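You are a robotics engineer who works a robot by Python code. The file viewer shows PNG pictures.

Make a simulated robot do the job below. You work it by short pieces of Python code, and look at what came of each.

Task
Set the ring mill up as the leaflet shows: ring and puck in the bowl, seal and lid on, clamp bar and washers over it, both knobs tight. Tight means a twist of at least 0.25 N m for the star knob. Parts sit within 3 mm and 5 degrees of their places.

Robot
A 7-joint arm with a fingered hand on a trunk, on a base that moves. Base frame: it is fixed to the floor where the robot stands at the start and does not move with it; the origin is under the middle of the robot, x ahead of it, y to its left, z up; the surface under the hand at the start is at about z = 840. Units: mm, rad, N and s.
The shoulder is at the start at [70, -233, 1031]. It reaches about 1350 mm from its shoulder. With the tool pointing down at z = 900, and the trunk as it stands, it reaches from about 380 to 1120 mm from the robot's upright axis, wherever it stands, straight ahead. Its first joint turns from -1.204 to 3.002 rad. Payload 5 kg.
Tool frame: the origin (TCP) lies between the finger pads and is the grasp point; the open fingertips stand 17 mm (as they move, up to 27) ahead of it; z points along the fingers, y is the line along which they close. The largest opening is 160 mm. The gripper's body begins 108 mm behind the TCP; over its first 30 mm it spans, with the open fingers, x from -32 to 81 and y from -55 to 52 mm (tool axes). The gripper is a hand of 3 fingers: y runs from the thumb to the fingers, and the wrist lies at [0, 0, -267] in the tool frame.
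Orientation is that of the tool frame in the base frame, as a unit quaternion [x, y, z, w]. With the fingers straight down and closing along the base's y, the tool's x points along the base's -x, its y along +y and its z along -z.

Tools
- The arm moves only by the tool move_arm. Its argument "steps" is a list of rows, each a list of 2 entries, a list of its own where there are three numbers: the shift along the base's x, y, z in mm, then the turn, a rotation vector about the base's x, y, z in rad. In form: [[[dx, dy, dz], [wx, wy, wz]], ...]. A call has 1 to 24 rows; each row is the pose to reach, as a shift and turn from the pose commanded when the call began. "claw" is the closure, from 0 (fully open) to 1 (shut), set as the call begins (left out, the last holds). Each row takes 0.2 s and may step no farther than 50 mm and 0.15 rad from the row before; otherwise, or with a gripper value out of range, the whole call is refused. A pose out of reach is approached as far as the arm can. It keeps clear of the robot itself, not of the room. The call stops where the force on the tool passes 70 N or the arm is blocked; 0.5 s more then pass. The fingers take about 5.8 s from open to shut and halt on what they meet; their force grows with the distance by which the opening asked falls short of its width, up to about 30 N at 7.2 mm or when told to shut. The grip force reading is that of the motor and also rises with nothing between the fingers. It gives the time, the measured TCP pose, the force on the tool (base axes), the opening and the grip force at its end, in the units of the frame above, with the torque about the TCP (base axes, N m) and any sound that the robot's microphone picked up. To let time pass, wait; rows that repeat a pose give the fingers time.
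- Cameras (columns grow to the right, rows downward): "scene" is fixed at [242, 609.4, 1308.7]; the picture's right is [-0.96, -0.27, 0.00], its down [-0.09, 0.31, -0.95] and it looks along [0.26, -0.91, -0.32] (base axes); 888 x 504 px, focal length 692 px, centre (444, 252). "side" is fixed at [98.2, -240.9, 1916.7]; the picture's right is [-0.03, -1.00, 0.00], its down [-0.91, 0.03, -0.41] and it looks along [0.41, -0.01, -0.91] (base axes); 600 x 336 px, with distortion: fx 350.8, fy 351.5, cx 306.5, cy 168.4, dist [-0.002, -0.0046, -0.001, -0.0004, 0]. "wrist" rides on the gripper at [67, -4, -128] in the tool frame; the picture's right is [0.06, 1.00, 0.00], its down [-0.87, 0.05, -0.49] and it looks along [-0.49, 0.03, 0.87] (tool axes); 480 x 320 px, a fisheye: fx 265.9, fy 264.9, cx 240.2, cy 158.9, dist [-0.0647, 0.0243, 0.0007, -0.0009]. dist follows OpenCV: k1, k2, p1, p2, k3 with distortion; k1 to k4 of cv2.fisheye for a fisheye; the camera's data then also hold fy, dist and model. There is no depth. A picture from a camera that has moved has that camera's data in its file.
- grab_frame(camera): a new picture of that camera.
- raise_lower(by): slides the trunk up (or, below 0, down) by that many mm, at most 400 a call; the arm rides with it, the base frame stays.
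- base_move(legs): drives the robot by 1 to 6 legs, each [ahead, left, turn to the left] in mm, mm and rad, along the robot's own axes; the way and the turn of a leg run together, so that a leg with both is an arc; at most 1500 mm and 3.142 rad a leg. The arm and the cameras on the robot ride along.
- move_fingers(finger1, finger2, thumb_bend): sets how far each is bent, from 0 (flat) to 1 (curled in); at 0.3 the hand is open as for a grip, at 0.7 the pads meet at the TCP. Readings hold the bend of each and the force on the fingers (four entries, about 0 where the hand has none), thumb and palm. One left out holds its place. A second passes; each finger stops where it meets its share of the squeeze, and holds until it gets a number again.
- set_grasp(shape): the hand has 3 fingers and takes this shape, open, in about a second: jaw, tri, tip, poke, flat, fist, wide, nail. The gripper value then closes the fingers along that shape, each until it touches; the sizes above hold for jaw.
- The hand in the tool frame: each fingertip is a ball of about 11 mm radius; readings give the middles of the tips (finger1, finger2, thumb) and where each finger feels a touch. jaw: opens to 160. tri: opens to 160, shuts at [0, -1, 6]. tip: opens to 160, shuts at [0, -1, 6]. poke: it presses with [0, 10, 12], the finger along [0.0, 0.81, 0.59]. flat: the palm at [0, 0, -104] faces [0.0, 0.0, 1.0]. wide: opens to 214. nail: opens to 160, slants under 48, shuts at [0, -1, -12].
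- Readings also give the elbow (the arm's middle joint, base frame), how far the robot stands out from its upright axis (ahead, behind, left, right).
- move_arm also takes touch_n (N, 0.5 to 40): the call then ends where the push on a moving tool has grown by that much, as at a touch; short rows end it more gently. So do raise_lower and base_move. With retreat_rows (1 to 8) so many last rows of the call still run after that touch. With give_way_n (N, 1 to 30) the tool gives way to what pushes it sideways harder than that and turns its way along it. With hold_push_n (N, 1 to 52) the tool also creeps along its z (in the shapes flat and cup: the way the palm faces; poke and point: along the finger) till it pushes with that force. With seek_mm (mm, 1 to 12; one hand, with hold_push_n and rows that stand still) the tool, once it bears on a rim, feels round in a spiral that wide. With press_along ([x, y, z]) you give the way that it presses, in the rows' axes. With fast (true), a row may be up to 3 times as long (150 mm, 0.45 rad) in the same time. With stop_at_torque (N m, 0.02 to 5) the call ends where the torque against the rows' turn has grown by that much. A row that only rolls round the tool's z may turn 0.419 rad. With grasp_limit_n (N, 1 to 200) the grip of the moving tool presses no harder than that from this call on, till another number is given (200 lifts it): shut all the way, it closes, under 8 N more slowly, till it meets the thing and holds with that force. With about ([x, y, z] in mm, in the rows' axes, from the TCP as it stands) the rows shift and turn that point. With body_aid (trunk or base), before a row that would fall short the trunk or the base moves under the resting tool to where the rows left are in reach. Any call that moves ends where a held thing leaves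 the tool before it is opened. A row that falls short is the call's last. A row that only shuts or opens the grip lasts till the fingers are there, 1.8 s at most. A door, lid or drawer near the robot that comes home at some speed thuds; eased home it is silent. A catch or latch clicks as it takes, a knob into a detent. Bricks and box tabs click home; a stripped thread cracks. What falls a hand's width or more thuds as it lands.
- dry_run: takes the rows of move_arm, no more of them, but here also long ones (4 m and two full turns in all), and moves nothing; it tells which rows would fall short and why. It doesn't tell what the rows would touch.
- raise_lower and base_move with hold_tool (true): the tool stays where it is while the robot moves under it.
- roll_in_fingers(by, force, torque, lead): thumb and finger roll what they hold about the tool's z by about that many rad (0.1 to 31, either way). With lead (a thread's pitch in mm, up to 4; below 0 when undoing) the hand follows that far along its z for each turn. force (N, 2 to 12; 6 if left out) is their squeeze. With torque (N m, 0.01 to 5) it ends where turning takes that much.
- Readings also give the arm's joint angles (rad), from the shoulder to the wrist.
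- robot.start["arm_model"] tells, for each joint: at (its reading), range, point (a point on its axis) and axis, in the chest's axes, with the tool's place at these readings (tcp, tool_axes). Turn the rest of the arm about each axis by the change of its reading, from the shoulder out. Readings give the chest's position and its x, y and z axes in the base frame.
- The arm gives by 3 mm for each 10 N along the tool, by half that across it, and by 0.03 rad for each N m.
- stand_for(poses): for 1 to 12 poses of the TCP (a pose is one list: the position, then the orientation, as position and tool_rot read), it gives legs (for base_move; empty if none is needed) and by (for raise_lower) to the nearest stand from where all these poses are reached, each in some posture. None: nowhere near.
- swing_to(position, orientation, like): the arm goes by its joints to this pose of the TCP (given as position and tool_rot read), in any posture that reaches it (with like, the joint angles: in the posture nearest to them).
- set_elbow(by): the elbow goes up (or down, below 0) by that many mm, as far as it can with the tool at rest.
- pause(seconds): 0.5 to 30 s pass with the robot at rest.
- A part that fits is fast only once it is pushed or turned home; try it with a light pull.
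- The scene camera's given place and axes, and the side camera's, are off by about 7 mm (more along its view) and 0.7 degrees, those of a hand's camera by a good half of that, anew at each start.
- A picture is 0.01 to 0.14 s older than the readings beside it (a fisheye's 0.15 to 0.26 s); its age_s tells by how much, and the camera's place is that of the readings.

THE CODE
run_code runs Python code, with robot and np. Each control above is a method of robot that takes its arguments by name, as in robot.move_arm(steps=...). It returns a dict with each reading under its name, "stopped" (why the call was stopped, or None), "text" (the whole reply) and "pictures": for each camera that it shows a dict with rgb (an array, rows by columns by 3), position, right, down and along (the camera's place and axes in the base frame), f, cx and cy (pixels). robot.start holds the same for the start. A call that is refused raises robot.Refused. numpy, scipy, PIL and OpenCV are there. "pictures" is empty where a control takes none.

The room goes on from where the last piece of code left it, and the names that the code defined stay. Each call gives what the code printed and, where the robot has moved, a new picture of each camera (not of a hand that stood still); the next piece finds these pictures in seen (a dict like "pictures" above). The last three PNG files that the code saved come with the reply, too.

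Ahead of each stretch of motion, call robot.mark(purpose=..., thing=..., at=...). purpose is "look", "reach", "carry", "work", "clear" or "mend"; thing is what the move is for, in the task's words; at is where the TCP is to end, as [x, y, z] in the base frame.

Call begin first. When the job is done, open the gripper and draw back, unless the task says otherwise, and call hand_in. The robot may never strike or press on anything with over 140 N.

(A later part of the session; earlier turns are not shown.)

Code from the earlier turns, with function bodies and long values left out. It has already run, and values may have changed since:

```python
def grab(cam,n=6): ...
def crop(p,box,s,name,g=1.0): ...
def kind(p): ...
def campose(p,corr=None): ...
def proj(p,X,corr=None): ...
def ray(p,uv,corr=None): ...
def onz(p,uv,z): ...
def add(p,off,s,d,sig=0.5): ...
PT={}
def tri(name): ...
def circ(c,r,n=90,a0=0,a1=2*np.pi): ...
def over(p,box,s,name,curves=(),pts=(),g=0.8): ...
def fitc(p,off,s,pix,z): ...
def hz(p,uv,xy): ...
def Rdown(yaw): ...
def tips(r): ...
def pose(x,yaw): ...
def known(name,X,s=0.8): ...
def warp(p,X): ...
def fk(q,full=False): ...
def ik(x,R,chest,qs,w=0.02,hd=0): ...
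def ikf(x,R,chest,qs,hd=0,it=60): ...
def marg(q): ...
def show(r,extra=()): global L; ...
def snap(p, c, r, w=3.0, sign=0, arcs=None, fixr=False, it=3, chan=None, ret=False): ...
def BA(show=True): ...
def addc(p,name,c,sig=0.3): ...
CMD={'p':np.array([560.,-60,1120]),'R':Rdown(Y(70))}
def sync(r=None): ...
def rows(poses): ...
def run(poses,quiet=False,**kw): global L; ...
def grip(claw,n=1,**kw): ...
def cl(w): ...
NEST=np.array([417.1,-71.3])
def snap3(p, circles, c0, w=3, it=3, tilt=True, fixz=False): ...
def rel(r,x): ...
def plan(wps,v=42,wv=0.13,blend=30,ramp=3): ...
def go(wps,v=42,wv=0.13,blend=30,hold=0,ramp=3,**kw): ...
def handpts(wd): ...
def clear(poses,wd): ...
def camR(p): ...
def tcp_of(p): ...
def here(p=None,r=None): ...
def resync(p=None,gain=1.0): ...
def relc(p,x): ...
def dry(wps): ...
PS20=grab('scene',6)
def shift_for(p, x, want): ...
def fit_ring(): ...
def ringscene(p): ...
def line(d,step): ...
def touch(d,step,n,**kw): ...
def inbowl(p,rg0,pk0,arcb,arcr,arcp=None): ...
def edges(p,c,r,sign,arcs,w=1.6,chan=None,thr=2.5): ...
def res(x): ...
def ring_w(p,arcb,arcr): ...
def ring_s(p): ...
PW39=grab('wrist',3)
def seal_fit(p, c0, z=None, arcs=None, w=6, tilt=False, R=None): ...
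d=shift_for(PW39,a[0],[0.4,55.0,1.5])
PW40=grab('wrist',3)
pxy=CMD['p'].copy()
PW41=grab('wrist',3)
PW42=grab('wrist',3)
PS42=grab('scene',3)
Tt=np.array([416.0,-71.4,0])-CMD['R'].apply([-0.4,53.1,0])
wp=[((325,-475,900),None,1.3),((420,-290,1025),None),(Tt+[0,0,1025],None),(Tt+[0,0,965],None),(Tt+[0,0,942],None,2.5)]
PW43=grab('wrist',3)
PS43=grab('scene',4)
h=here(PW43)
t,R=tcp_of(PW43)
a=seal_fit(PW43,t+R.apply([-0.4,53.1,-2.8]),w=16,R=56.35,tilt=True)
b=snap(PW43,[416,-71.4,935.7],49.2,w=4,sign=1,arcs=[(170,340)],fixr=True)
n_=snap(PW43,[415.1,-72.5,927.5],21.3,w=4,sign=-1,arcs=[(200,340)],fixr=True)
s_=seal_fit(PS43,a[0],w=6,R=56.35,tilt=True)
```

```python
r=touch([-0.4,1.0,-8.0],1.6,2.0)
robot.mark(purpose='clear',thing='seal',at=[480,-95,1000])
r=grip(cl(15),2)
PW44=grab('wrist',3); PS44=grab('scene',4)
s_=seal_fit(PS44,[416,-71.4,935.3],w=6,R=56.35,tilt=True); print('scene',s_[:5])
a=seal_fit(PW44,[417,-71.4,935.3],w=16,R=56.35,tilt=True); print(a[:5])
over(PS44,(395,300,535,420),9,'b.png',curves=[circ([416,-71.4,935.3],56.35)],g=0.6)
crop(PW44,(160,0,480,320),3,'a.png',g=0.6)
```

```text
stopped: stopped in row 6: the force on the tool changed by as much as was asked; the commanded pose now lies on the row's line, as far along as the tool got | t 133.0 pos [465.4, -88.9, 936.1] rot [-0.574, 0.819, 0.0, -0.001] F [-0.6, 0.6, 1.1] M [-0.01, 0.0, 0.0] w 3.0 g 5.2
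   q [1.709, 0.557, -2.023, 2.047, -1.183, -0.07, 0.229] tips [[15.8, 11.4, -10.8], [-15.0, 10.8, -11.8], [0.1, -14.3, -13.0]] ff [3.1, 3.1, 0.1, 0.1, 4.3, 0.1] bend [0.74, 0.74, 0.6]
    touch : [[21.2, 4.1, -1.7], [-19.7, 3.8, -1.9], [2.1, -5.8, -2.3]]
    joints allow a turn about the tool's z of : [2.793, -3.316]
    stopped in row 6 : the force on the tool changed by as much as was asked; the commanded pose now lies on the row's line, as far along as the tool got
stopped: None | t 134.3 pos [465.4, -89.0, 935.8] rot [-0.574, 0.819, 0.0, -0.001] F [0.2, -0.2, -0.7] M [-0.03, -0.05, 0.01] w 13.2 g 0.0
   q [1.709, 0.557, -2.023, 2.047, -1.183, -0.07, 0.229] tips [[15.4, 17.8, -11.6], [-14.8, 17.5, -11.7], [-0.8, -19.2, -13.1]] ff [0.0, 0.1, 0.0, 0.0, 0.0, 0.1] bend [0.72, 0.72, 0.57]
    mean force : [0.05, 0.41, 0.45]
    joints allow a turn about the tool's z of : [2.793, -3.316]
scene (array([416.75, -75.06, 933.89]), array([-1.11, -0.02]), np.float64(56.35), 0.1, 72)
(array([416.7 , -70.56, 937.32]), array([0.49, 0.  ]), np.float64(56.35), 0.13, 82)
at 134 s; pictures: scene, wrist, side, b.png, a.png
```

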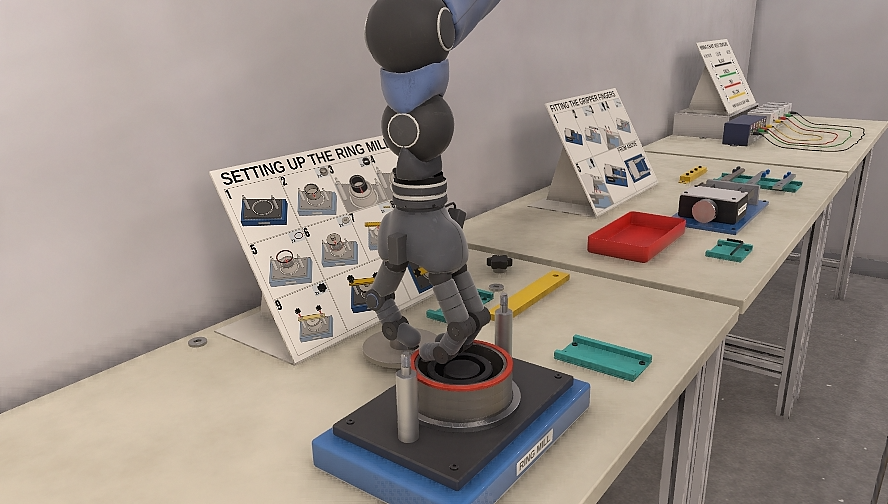

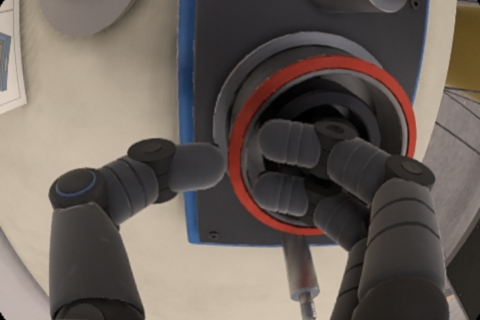

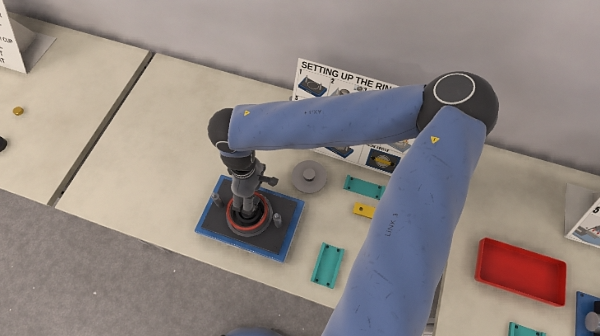

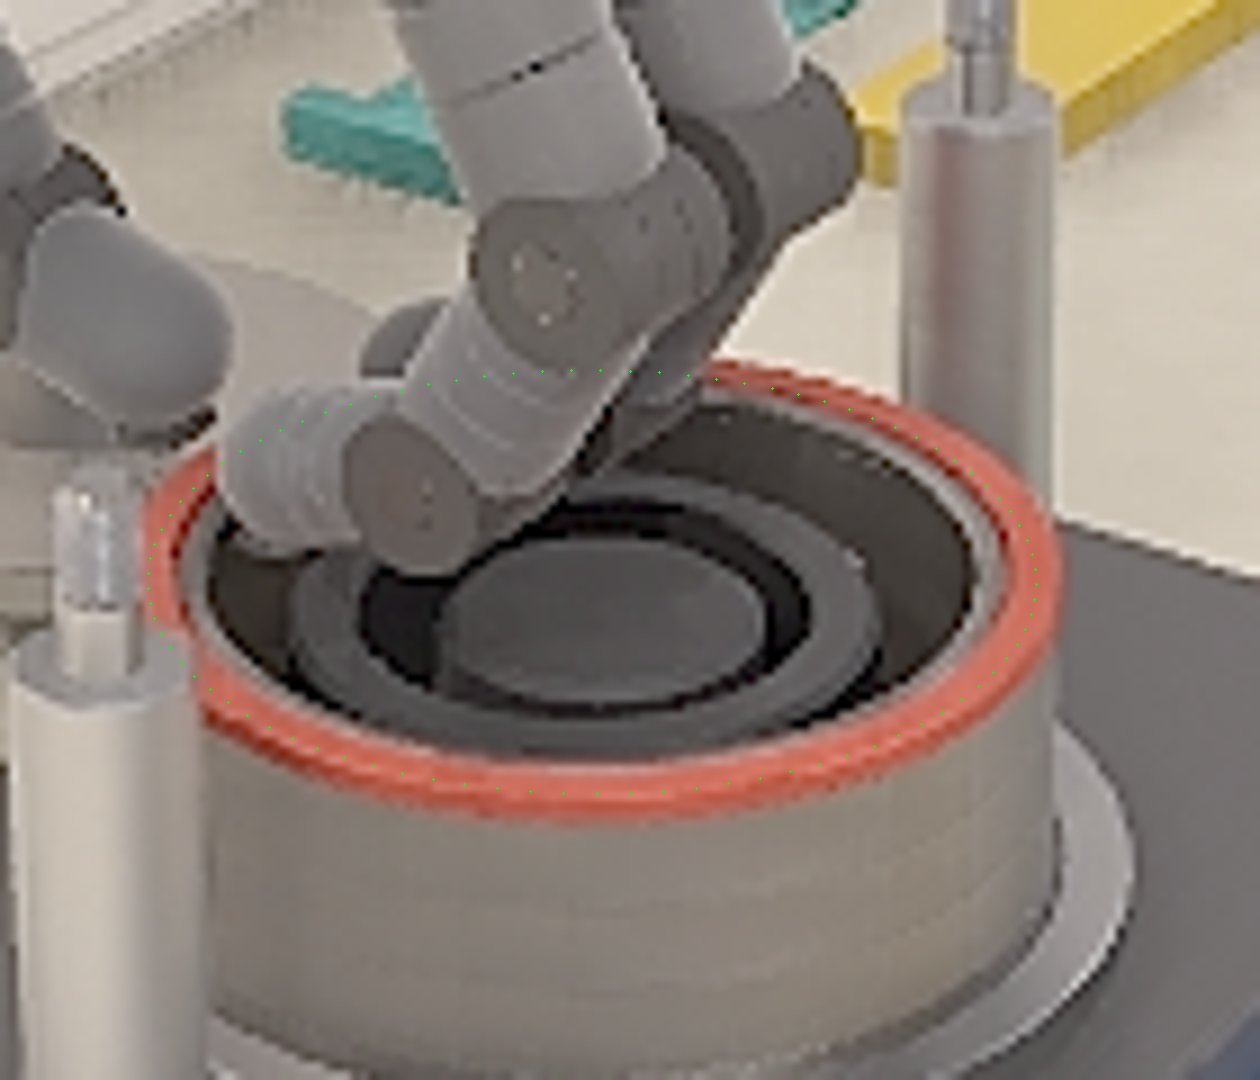

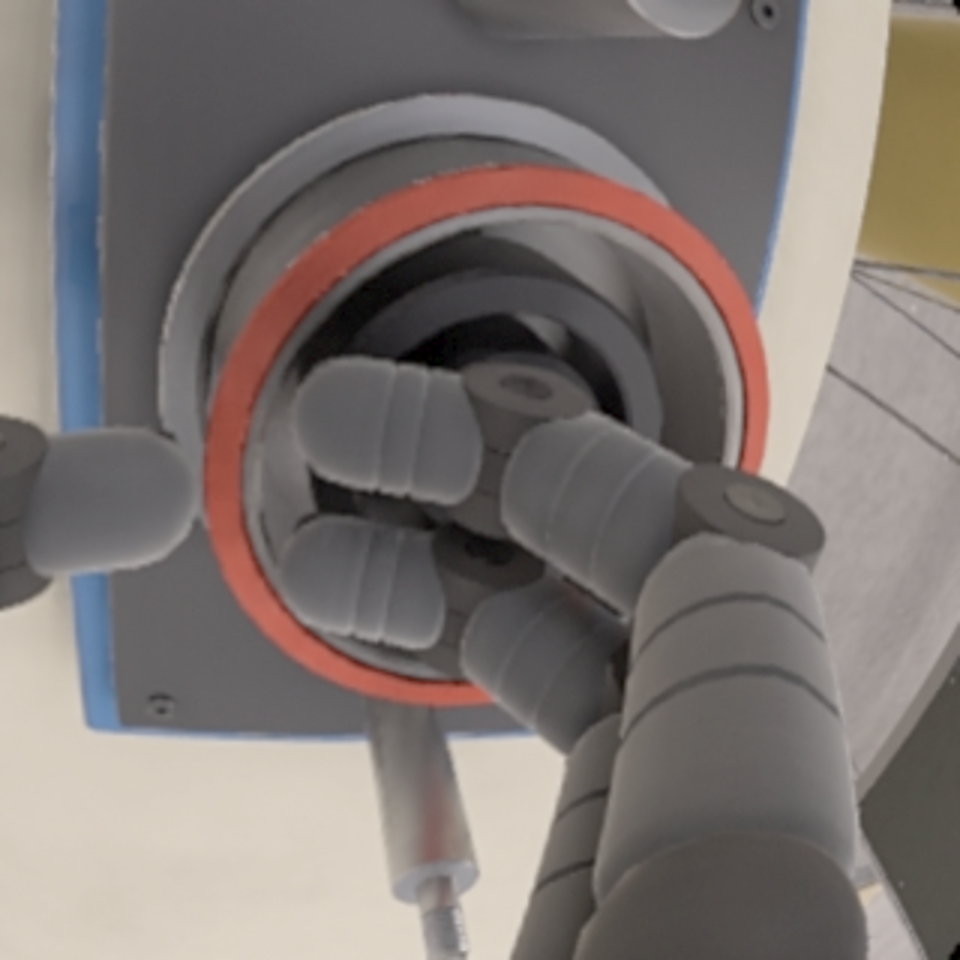

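```python
r=go([(CMD['p']+[0,0,18],None,2.5),((505,-135,1010),None)],v=36,blend=15)
robot.mark(purpose='reach',thing='lid',at=[555,-257,872])
r=show(robot.set_grasp(shape='jaw'))
PS45=grab('scene',5); PW45=grab('wrist',3); resync(PW45,0.7)
print('seal',seal_fit(PS45,[416,-71.4,935.3],z=935.4,w=6,R=56.35,tilt=True)[:5],ring_s(PS45))
LD=np.array([555.5,-257.5])
wp=[((*LD,965),None),((*LD,900),None)]
ps=plan(wp,v=13); print(len(ps),clear(ps[:10],160),clear(ps,90)); assert dry(wp)
r=go(wp,v=13,claw=cl(52),grasp_limit_n=200)
PW46=grab('wrist',4); print(here(PW46)-CMD['p'])
k=snap(PW46,[553.5,-257,871.5],18.6,w=6,sign=0); print(k); pl=snap(PW46,k[0]-[0,0,21],59.5,w=6,sign=1); print(pl)
over(PW46,(80,0,400,260),4,'a.png',curves=[circ(k[0],k[1],40),circ(pl[0],pl[1])],g=0.7)
over(PS20,(355,315,455,380),13,'b.png',curves=[circ([552.6,-256.6,871.7],18.6,40),circ([552.6,-256.6,851],18.6,40),circ([552.6,-256.6,851],59.5),circ([552.6,-256.6,843],59.5)],g=0.7)
crop(PS45,(395,320,535,420),9,'c.png',g=0.6)
```

```text
stopped: None | t 135.9 pos [506.2, -132.9, 1010.4] rot [-0.574, 0.819, 0.001, 0.0] F [0.1, -0.1, 0.0] M [-0.01, 0.0, 0.0] w 13.2 g 0.1
   q [1.813, 0.635, -1.993, 2.018, -1.241, 0.056, 0.127] tips [[15.4, 17.8, -11.6], [-14.8, 17.5, -11.7], [-0.8, -19.2, -13.1]] ff [0.0, 0.0, 0.0, 0.1, 0.0, 0.1] bend [0.72, 0.72, 0.57]
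    joints allow a turn about the tool's z of : [2.793, -3.142]
stopped: None | t 136.8 pos [505.8, -132.9, 1010.1] rot [-0.574, 0.819, 0.0, -0.001] F [0.5, -0.4, -0.8] M [0.01, 0.0, 0.01] w 152.2 g 0.2
   q [1.813, 0.634, -1.993, 2.018, -1.243, 0.054, 0.129] tips [[15.3, 88.4, 6.3], [-15.6, 87.8, 6.5], [0.5, -89.5, 4.0]] ff [0.0, 0.0, 0.0, 0.0, 0.1, 0.1] bend [0.31, 0.31, 0.33]
resync [ 1.53  1.59 -0.2 ]
seal (array([416.17, -72.21, 935.4 ]), array([-0.99,  0.01]), np.float64(56.35), 0.09, 77) (array([417.34, -72.57]), array([415.03, -71.85]))
19 {'leaf': 73, 'wall': 240, 'post': 30} {'leaf': 49, 'wall': 247, 'post': 52}
dry: every row is in reach
stopped: None | t 141.0 pos [556.2, -257.5, 900.4] rot [-0.573, 0.82, 0.001, -0.001] F [0.4, 1.1, 0.1] M [0.02, 0.02, -0.01] w 51.7 g 0.0
   q [1.707, 0.757, -2.105, 1.833, -1.124, -0.019, -0.176] tips [[15.3, 35.7, 5.5], [-14.8, 35.7, 5.1], [0.1, -38.4, 5.1]] ff [0.1, 0.1, 0.0, 0.1, 0.0, 0.1] bend [0.57, 0.57, 0.57]
    joints allow a turn about the tool's z of : [3.142, -2.793]
[ 0.7  -1.01  0.02]
(array([ 555.32, -257.17,  871.5 ]), 19.1, 0.14, 120)
(array([ 555.25, -256.37,  850.5 ]), 58.53, 0.17, 89)
at 141 s; pictures: scene, wrist, side, a.png, b.png, c.png
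```

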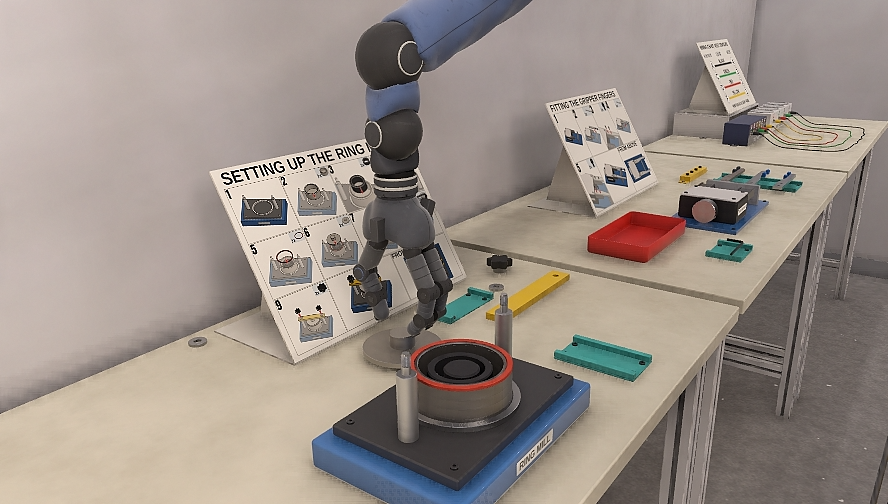

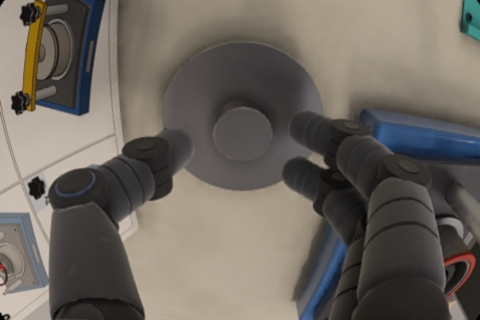

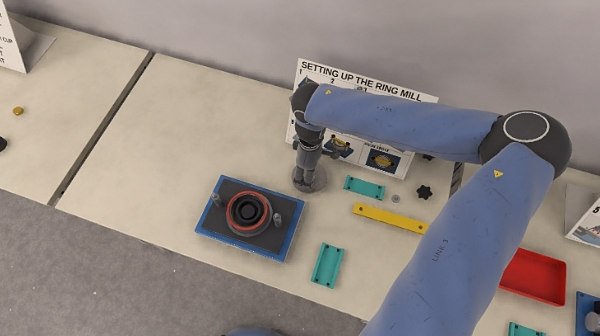

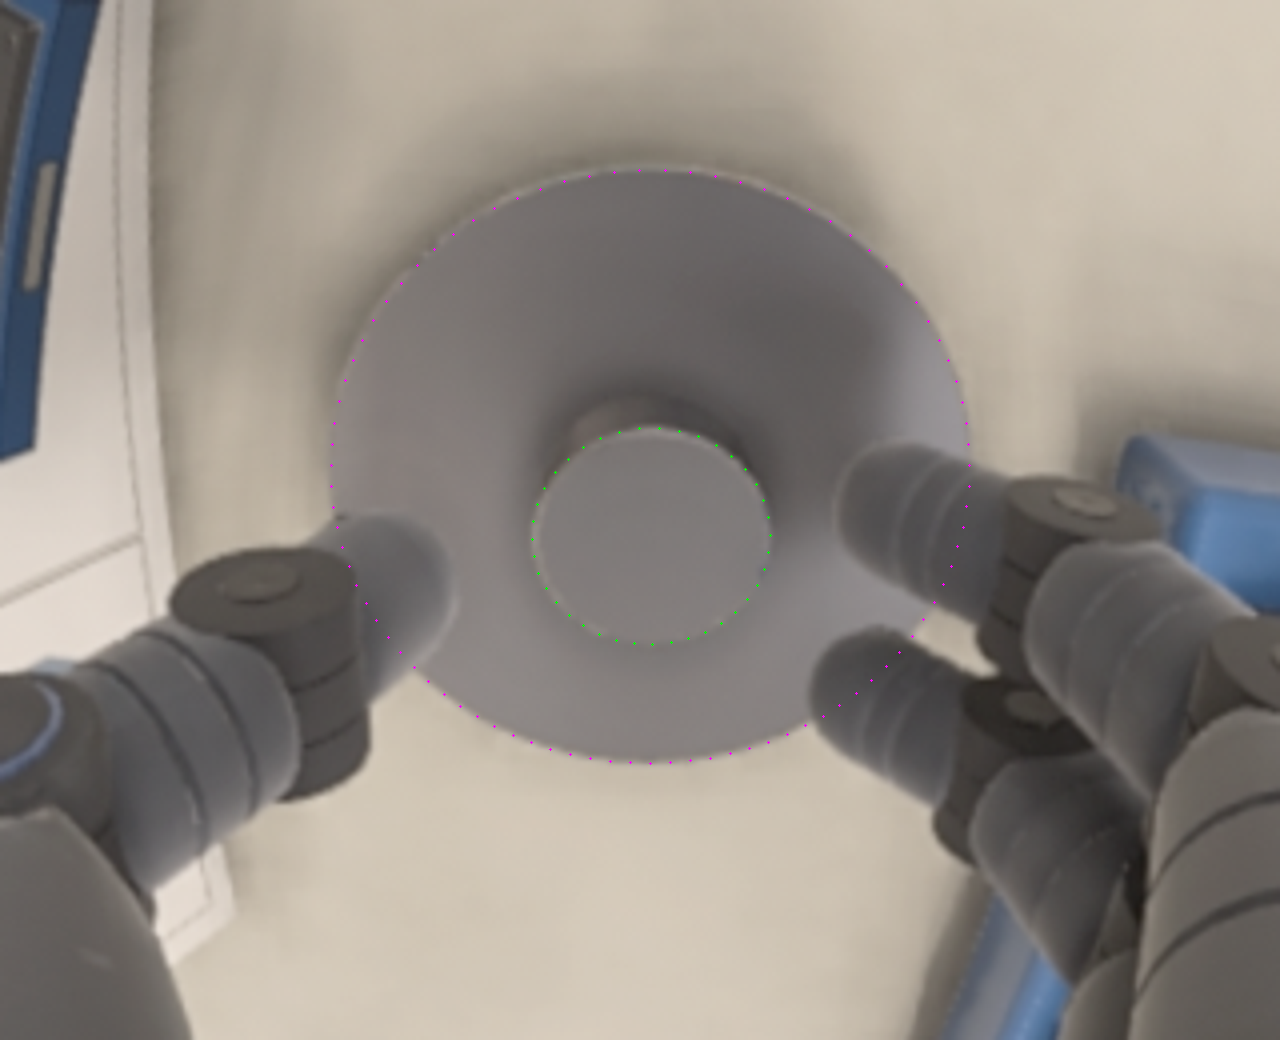

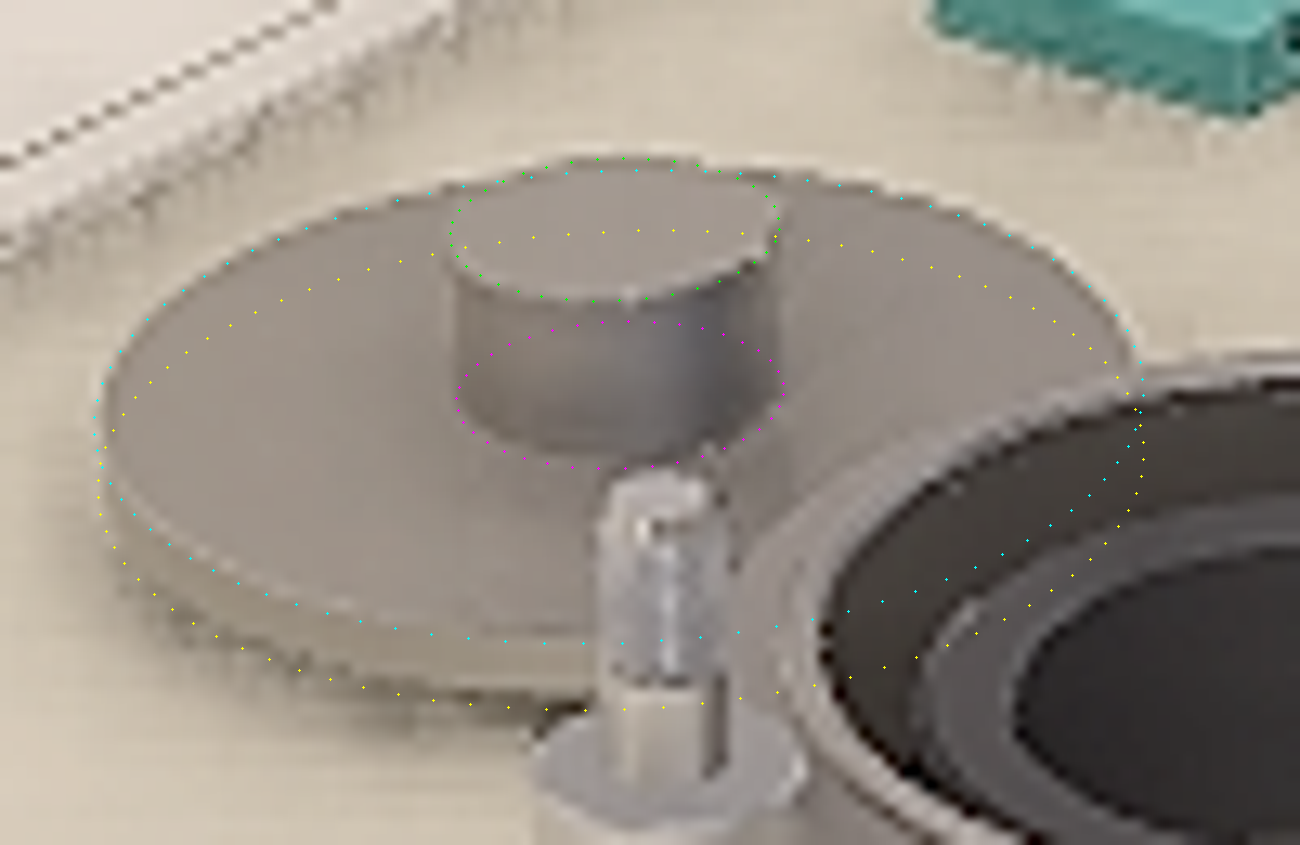

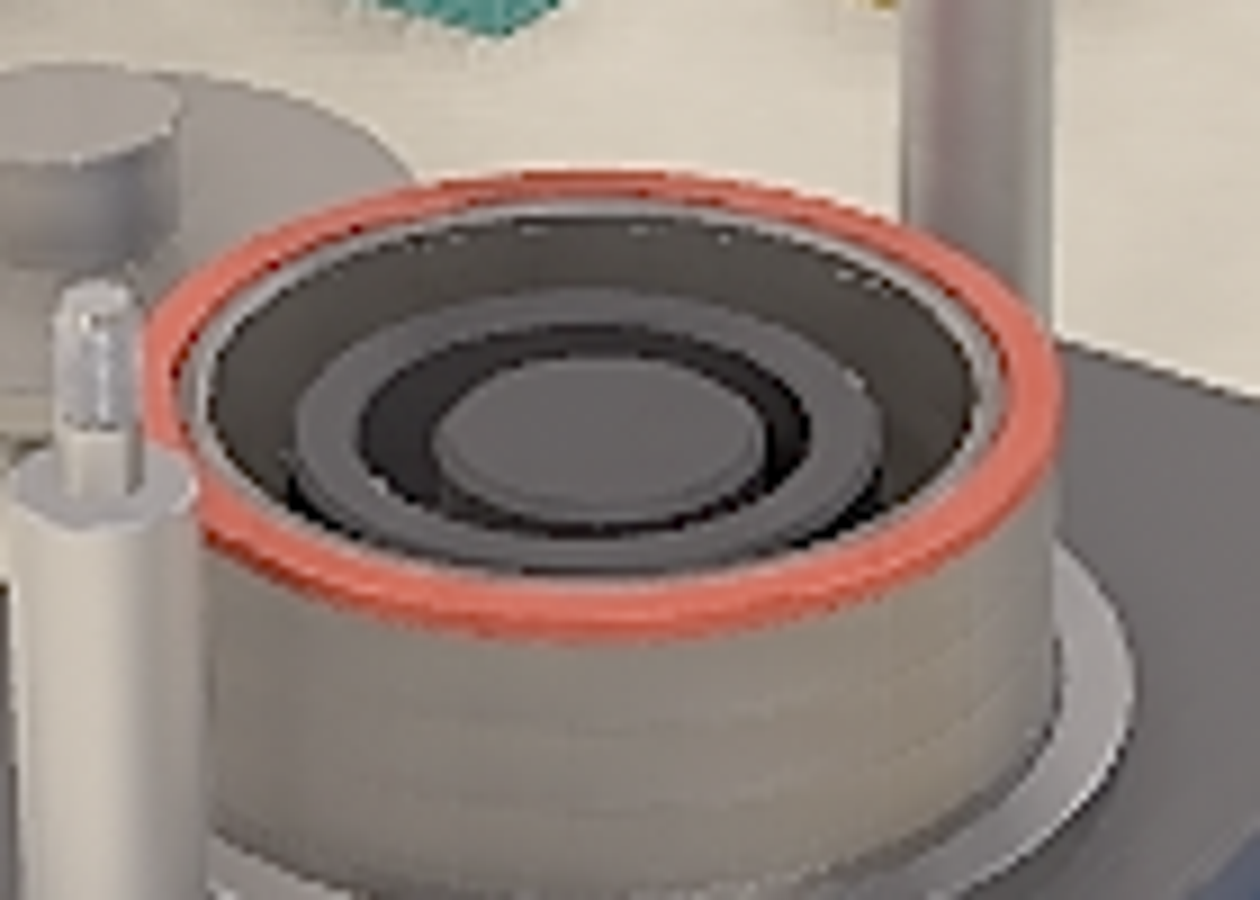

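```python
d=shift_for(PW46,k[0],[0.4,2.6,4.0]); print(d)
r=go([(CMD['p']+d,None)],v=12,claw=cl(42))
r=touch([0,0,-6],1.5,2.0)
r=grip(1.0,2)
PW47=grab('wrist',3)
LC=[(0,19.0,0,[(30,110),(200,320)]),(-20.2,58.5,1,[(190,320),(45,95)])]
a=snap3(PW47,LC,k[0],w=4,it=4,tilt=False); print(a,relc(PW47,a[0])); ZL0=here(PW47)[2]
if r['grasp_force']>27:
    robot.mark(purpose='carry',thing='lid',at=[418,-72,966])
    r=go([(CMD['p']+[0,0,20],None)],v=4.5,ramp=4)
    PW48=grab('wrist',3); a=snap3(PW48,LC,a[0]+[0,0,here(PW48)[2]-ZL0],w=4,it=4,tilt=False); print(a,relc(PW48,a[0]))
    crop(np.hstack([PW47['rgb'][20:260,100:400],PW48['rgb'][20:260,100:400]]),(0,0,600,240),2.5,'a.png',0.7)
```

```text
[  1.69   1.82 -24.13]
stopped: None | t 142.5 pos [555.8, -256.4, 875.0] rot [-0.574, 0.819, 0.0, -0.001] F [-0.2, -0.3, 0.4] M [-0.01, -0.01, 0.03] w 42.9 g 0.1
   q [1.67, 0.747, -2.107, 1.81, -1.101, -0.04, -0.188] tips [[15.7, 31.2, 6.1], [-14.0, 30.7, 6.6], [-0.1, -34.0, 4.7]] ff [0.0, 0.0, 0.1, 0.0, 0.0, 0.0] bend [0.6, 0.6, 0.59]
    joints allow a turn about the tool's z of : [3.316, -2.793]
stopped: stopped in row 4: the force on the tool changed by as much as was asked; the commanded pose now lies on the row's line, as far along as the tool got | t 143.8 pos [556.6, -256.5, 871.3] rot [-0.574, 0.819, 0.0, -0.001] F [-0.4, -0.3, 0.6] M [-0.01, 0.03, -0.01] w 43.1 g 0.1
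   q [1.665, 0.745, -2.107, 1.806, -1.098, -0.044, -0.19] tips [[15.7, 31.2, 6.1], [-14.0, 30.7, 6.6], [-0.1, -34.0, 4.7]] ff [0.1, 0.0, 0.0, 0.0, 0.0, 0.0] bend [0.6, 0.6, 0.59]
    joints allow a turn about the tool's z of : [3.316, -2.793]
    stopped in row 4 : the force on the tool changed by as much as was asked; the commanded pose now lies on the row's line, as far along as the tool got
stopped: None | t 145.2 pos [556.9, -256.4, 871.3] rot [-0.574, 0.819, 0.001, -0.001] F [1.9, 0.5, 0.5] M [-0.01, 0.03, 0.01] w 28.1 g 21.0
   q [1.665, 0.745, -2.107, 1.805, -1.098, -0.044, -0.19] tips [[14.7, 25.1, 6.0], [-15.0, 23.4, 6.2], [0.5, -25.4, 5.5]] ff [9.5, 8.2, 0.0, 0.1, 19.2, 0.0] bend [0.63, 0.64, 0.63]
    mean force : [0.34, -0.16, -0.04]
    touch : [[10.5, 18.8, 7.5], [-10.0, 17.1, 5.5], [0.8, -16.0, 4.8]]
    joints allow a turn about the tool's z of : [3.316, -2.793]
(array([ 555.32, -255.53,  871.49]), array([0.32, 0.  ]), 0.29, 123) [ 0.68  2.68 -0.29]
at 145 s; pictures: scene, wrist, side
```

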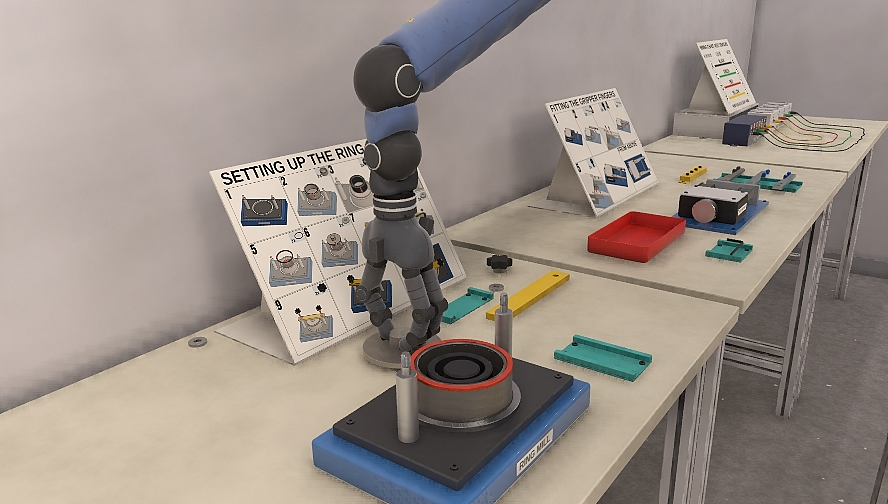

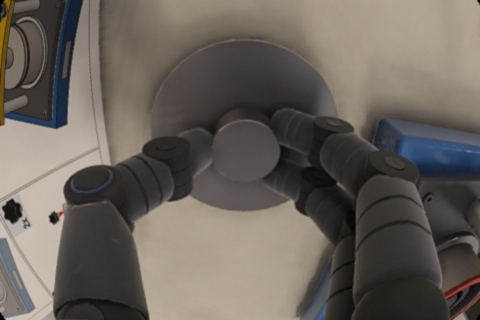

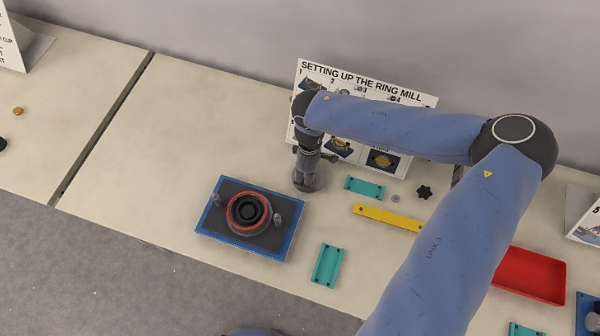

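```python
r=grip(1.0,1)
if r['grasp_force']>20:
    robot.mark(purpose='carry',thing='lid',at=[418,-72,966])
    PW47=grab('wrist',3)
    r=go([(CMD['p']+[0,0,20],None)],v=4.5,ramp=4)
    PW48=grab('wrist',3); t,R=tcp_of(PW48); a=snap3(PW48,LC,t+R.apply([.7,2.7,0]),w=4,it=4,tilt=True); print(a,relc(PW48,a[0]))
    crop(np.hstack([PW47['rgb'][20:260,100:400],PW48['rgb'][20:260,100:400]]),(0,0,600,240),2.5,'a.png',0.7)
```

```text
stopped: None | t 145.5 pos [556.9, -256.4, 871.3] rot [-0.574, 0.819, 0.001, -0.001] F [1.2, 0.3, 0.2] M [0.03, 0.02, 0.0] w 28.1 g 20.9
   q [1.665, 0.745, -2.107, 1.805, -1.098, -0.044, -0.19] tips [[14.7, 25.1, 6.0], [-15.0, 23.4, 6.2], [0.5, -25.4, 5.5]] ff [9.5, 8.2, 0.1, 0.1, 19.5, 0.0] bend [0.63, 0.64, 0.63]
    mean force : [2.09, -0.41, -0.08]
    touch : [[11.2, 19.5, 7.7], [-10.0, 17.3, 6.3], [1.4, -16.8, 4.6]]
    joints allow a turn about the tool's z of : [3.316, -2.793]
stopped: None | t 147.5 pos [555.4, -256.4, 892.1] rot [-0.574, 0.819, 0.0, -0.001] F [0.3, -0.3, -11.7] M [0.01, -0.06, -0.02] w 28.0 g 29.2
   q [1.688, 0.756, -2.093, 1.827, -1.124, -0.033, -0.18] tips [[14.7, 25.1, 6.0], [-15.0, 23.4, 6.2], [-0.3, -24.2, 3.4]] ff [14.1, 12.6, 0.0, 0.1, 25.7, 0.0] bend [0.63, 0.64, 0.63]
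    touch : [[11.3, 19.1, 6.1], [-9.9, 17.1, 6.0], [0.5, -16.3, 3.5]]
    joints allow a turn about the tool's z of : [3.142, -2.967]
(array([ 552.34, -257.87,  891.36]), array([ 0.34, -0.3 ]), 0.23, 116) [ 0.94  2.82 -0.17]
at 148 s; pictures: scene, wrist, side, a.png
```

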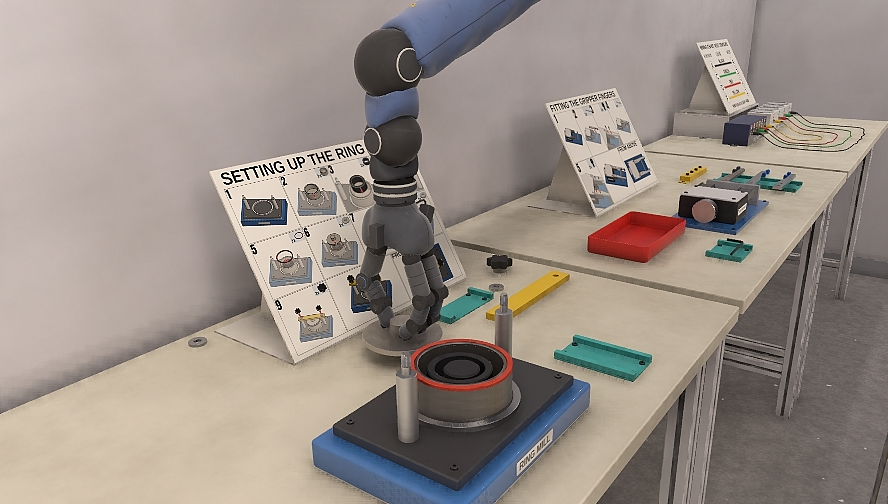

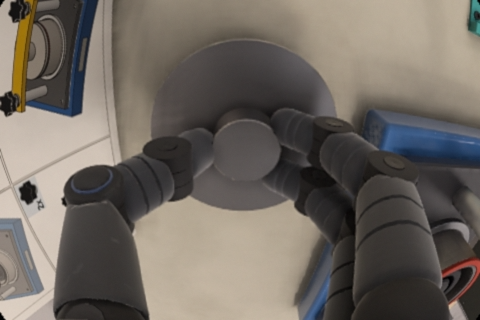

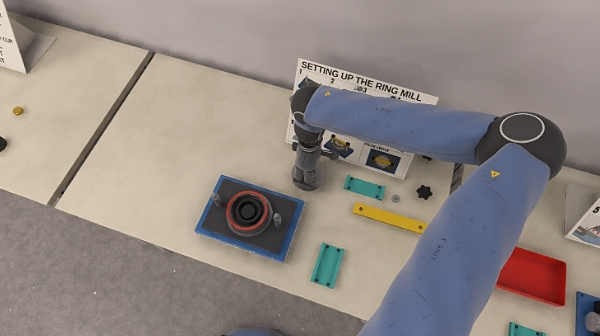

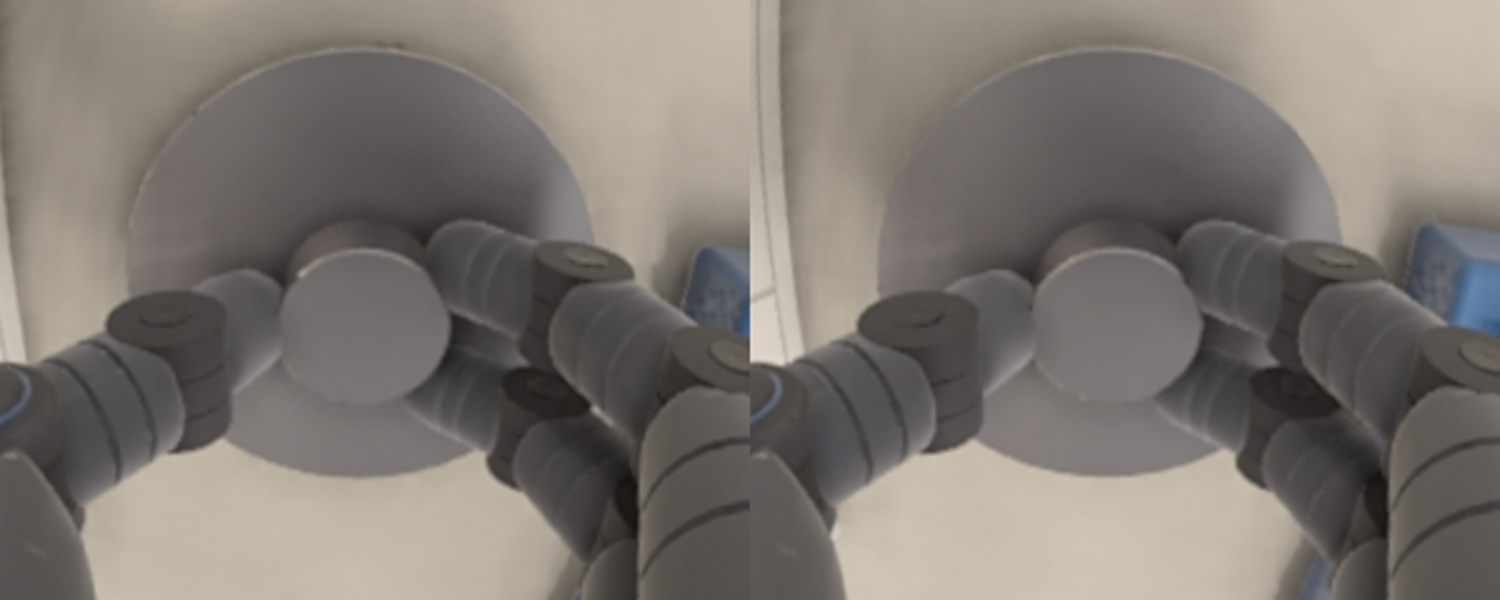

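```python
resync(PW48,0.6)
TL=np.array([419.6,-71.5])
wp=[((548,-215,985),None,1.7),((515,-108,992),None),((*TL,992),None),((*TL,979),None,3)]
assert dry(wp)
r=go(wp,v=24,blend=30,ramp=5,hold=2)
PW49=grab('wrist',4); PS49=grab('scene',4); h=here(PW49); print(h-CMD['p'])
t,R=tcp_of(PW49); a=snap3(PW49,LC,t+R.apply([.9,2.8,0]),w=4,it=4,tilt=True); print(a,relc(PW49,a[0]))
print('nest',snap(PW49,[*NEST,895.6],70.4,w=4,sign=-1,arcs=[(200,300)],fixr=True))
print('scene plate',snap(PS49,a[0]-[0,0,20.2],59,w=3,sign=0,arcs=[(80,220)],fixr=True))
over(PW49,(100,0,380,320),4,'a.png',curves=[circ([*NEST,895.6],70.4),circ([416,-71.4,a[0][2]-20.2],58.5)],pts=[PT[k] for k in ['tipA','sNL','sNR']],g=0.6)
over(PS49,(395,290,535,420),9,'b.png',curves=[circ([416,-71.4,a[0][2]-20.2],59),circ([416,-71.4,a[0][2]-27.2],59),circ([416,-71.4,a[0][2]],19,40)],g=0.6)
```

```text
resync [-1.83 -1.5   0.35]
dry: every row is in reach
stopped: None | t 153.8 pos [420.4, -71.1, 979.2] rot [-0.574, 0.819, 0.0, -0.003] F [0.3, -0.1, -11.4] M [-0.02, -0.02, -0.01] w 28.0 g 30.0
   q [1.749, 0.548, -1.965, 2.171, -1.243, -0.042, 0.365] tips [[14.7, 25.1, 6.0], [-15.0, 23.4, 6.2], [-0.3, -24.2, 3.4]] ff [14.6, 12.7, 0.0, 0.1, 26.0, 0.0] bend [0.63, 0.64, 0.63]
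    mean force : [-0.03, 0.18, -11.72]
    touch : [[12.3, 19.4, 5.7], [-9.7, 17.1, 6.2], [0.9, -15.9, 5.0]]
    joints allow a turn about the tool's z of : [2.618, -3.316]
[0.94 0.34 0.17]
(array([417.79, -71.09, 979.22]), array([ 0.4 , -0.47]), 0.21, 95) [ 0.87  2.75 -0.09]
nest (array([418.73, -70.86, 895.6 ]), 70.4, 0.1, 34)
scene plate (array([416.67, -71.48, 959.02]), 59.0, 0.19, 45)
at 154 s; pictures: scene, wrist, side, a.png, b.png
```

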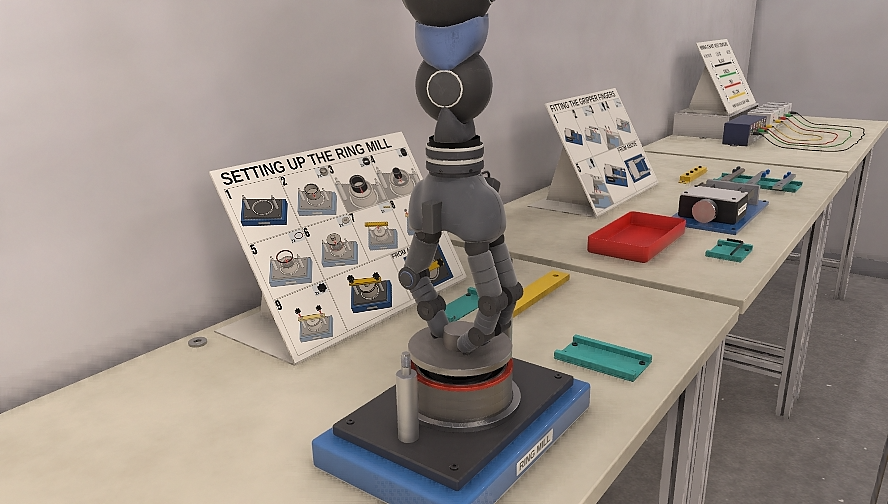

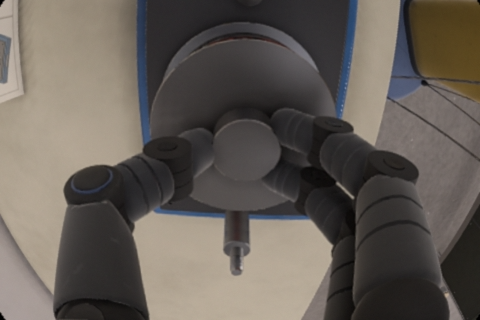

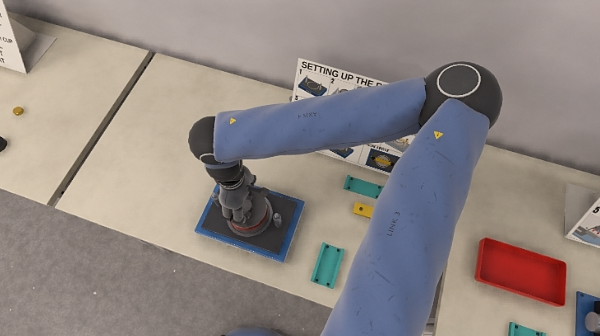

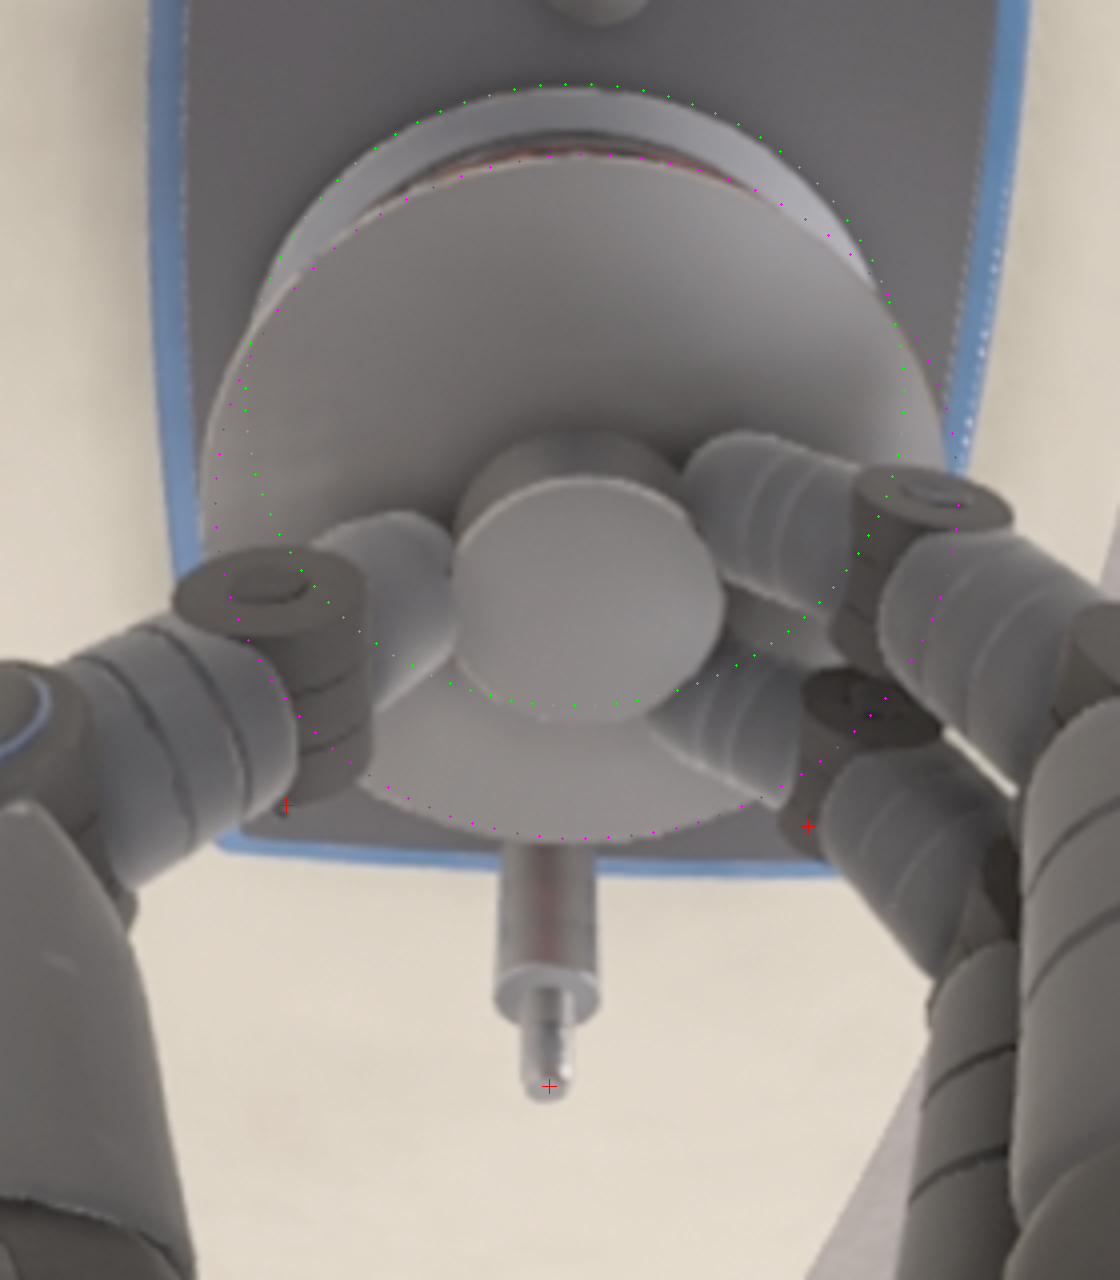

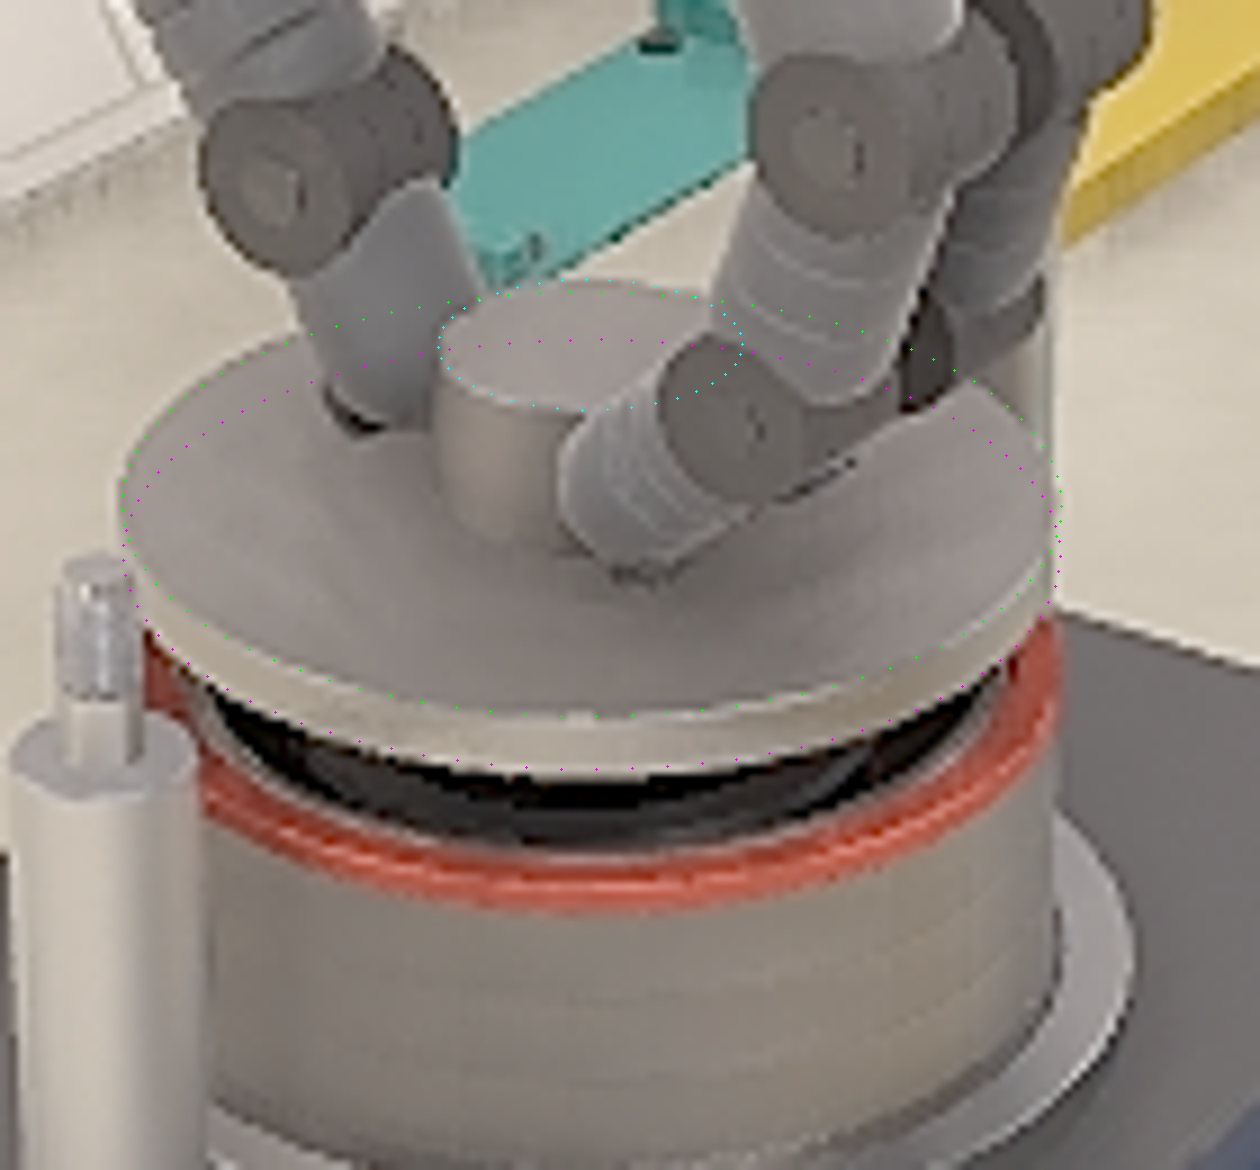

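```python
r=go([(CMD['p']+[-0.4,0,-19.5],None)],v=2.6,hold=1)
PW50=grab('wrist',3); PS50=grab('scene',4); h=here(PW50); print(h)
t,R=tcp_of(PW50); a=snap3(PW50,LC,t+R.apply([.9,2.8,0]),w=4,it=4,tilt=True); print(a,relc(PW50,a[0]))
over(PS50,(395,290,535,420),9,'b.png',curves=[circ([416,-71.4,946],59),circ([416,-71.4,938.3],59),circ([416,-71.4,966],19,40)],g=0.6)
```

```text
stopped: None | t 156.1 pos [419.9, -70.3, 964.2] rot [-0.573, 0.819, 0.001, -0.002] F [-0.4, 0.7, 2.5] M [0.03, 0.0, -0.01] w 28.5 g 30.1
   q [1.724, 0.545, -1.977, 2.159, -1.23, -0.066, 0.353] tips [[14.7, 25.1, 6.0], [-15.0, 23.4, 6.2], [-0.3, -24.2, 3.4]] ff [16.3, 14.0, 0.0, 0.1, 30.8, 0.0] bend [0.63, 0.64, 0.63]
    touch : [[12.8, 18.3, 5.9], [-10.0, 16.6, 5.0], [1.4, -16.9, 4.6]]
    joints allow a turn about the tool's z of : [2.618, -3.316]
[419.86 -71.   964.65]
(array([417.17, -71.53, 965.43]), array([0.76, 0.43]), 0.21, 92) [ 0.77  2.54 -0.32]
at 156 s; pictures: scene, wrist, side, b.png
```

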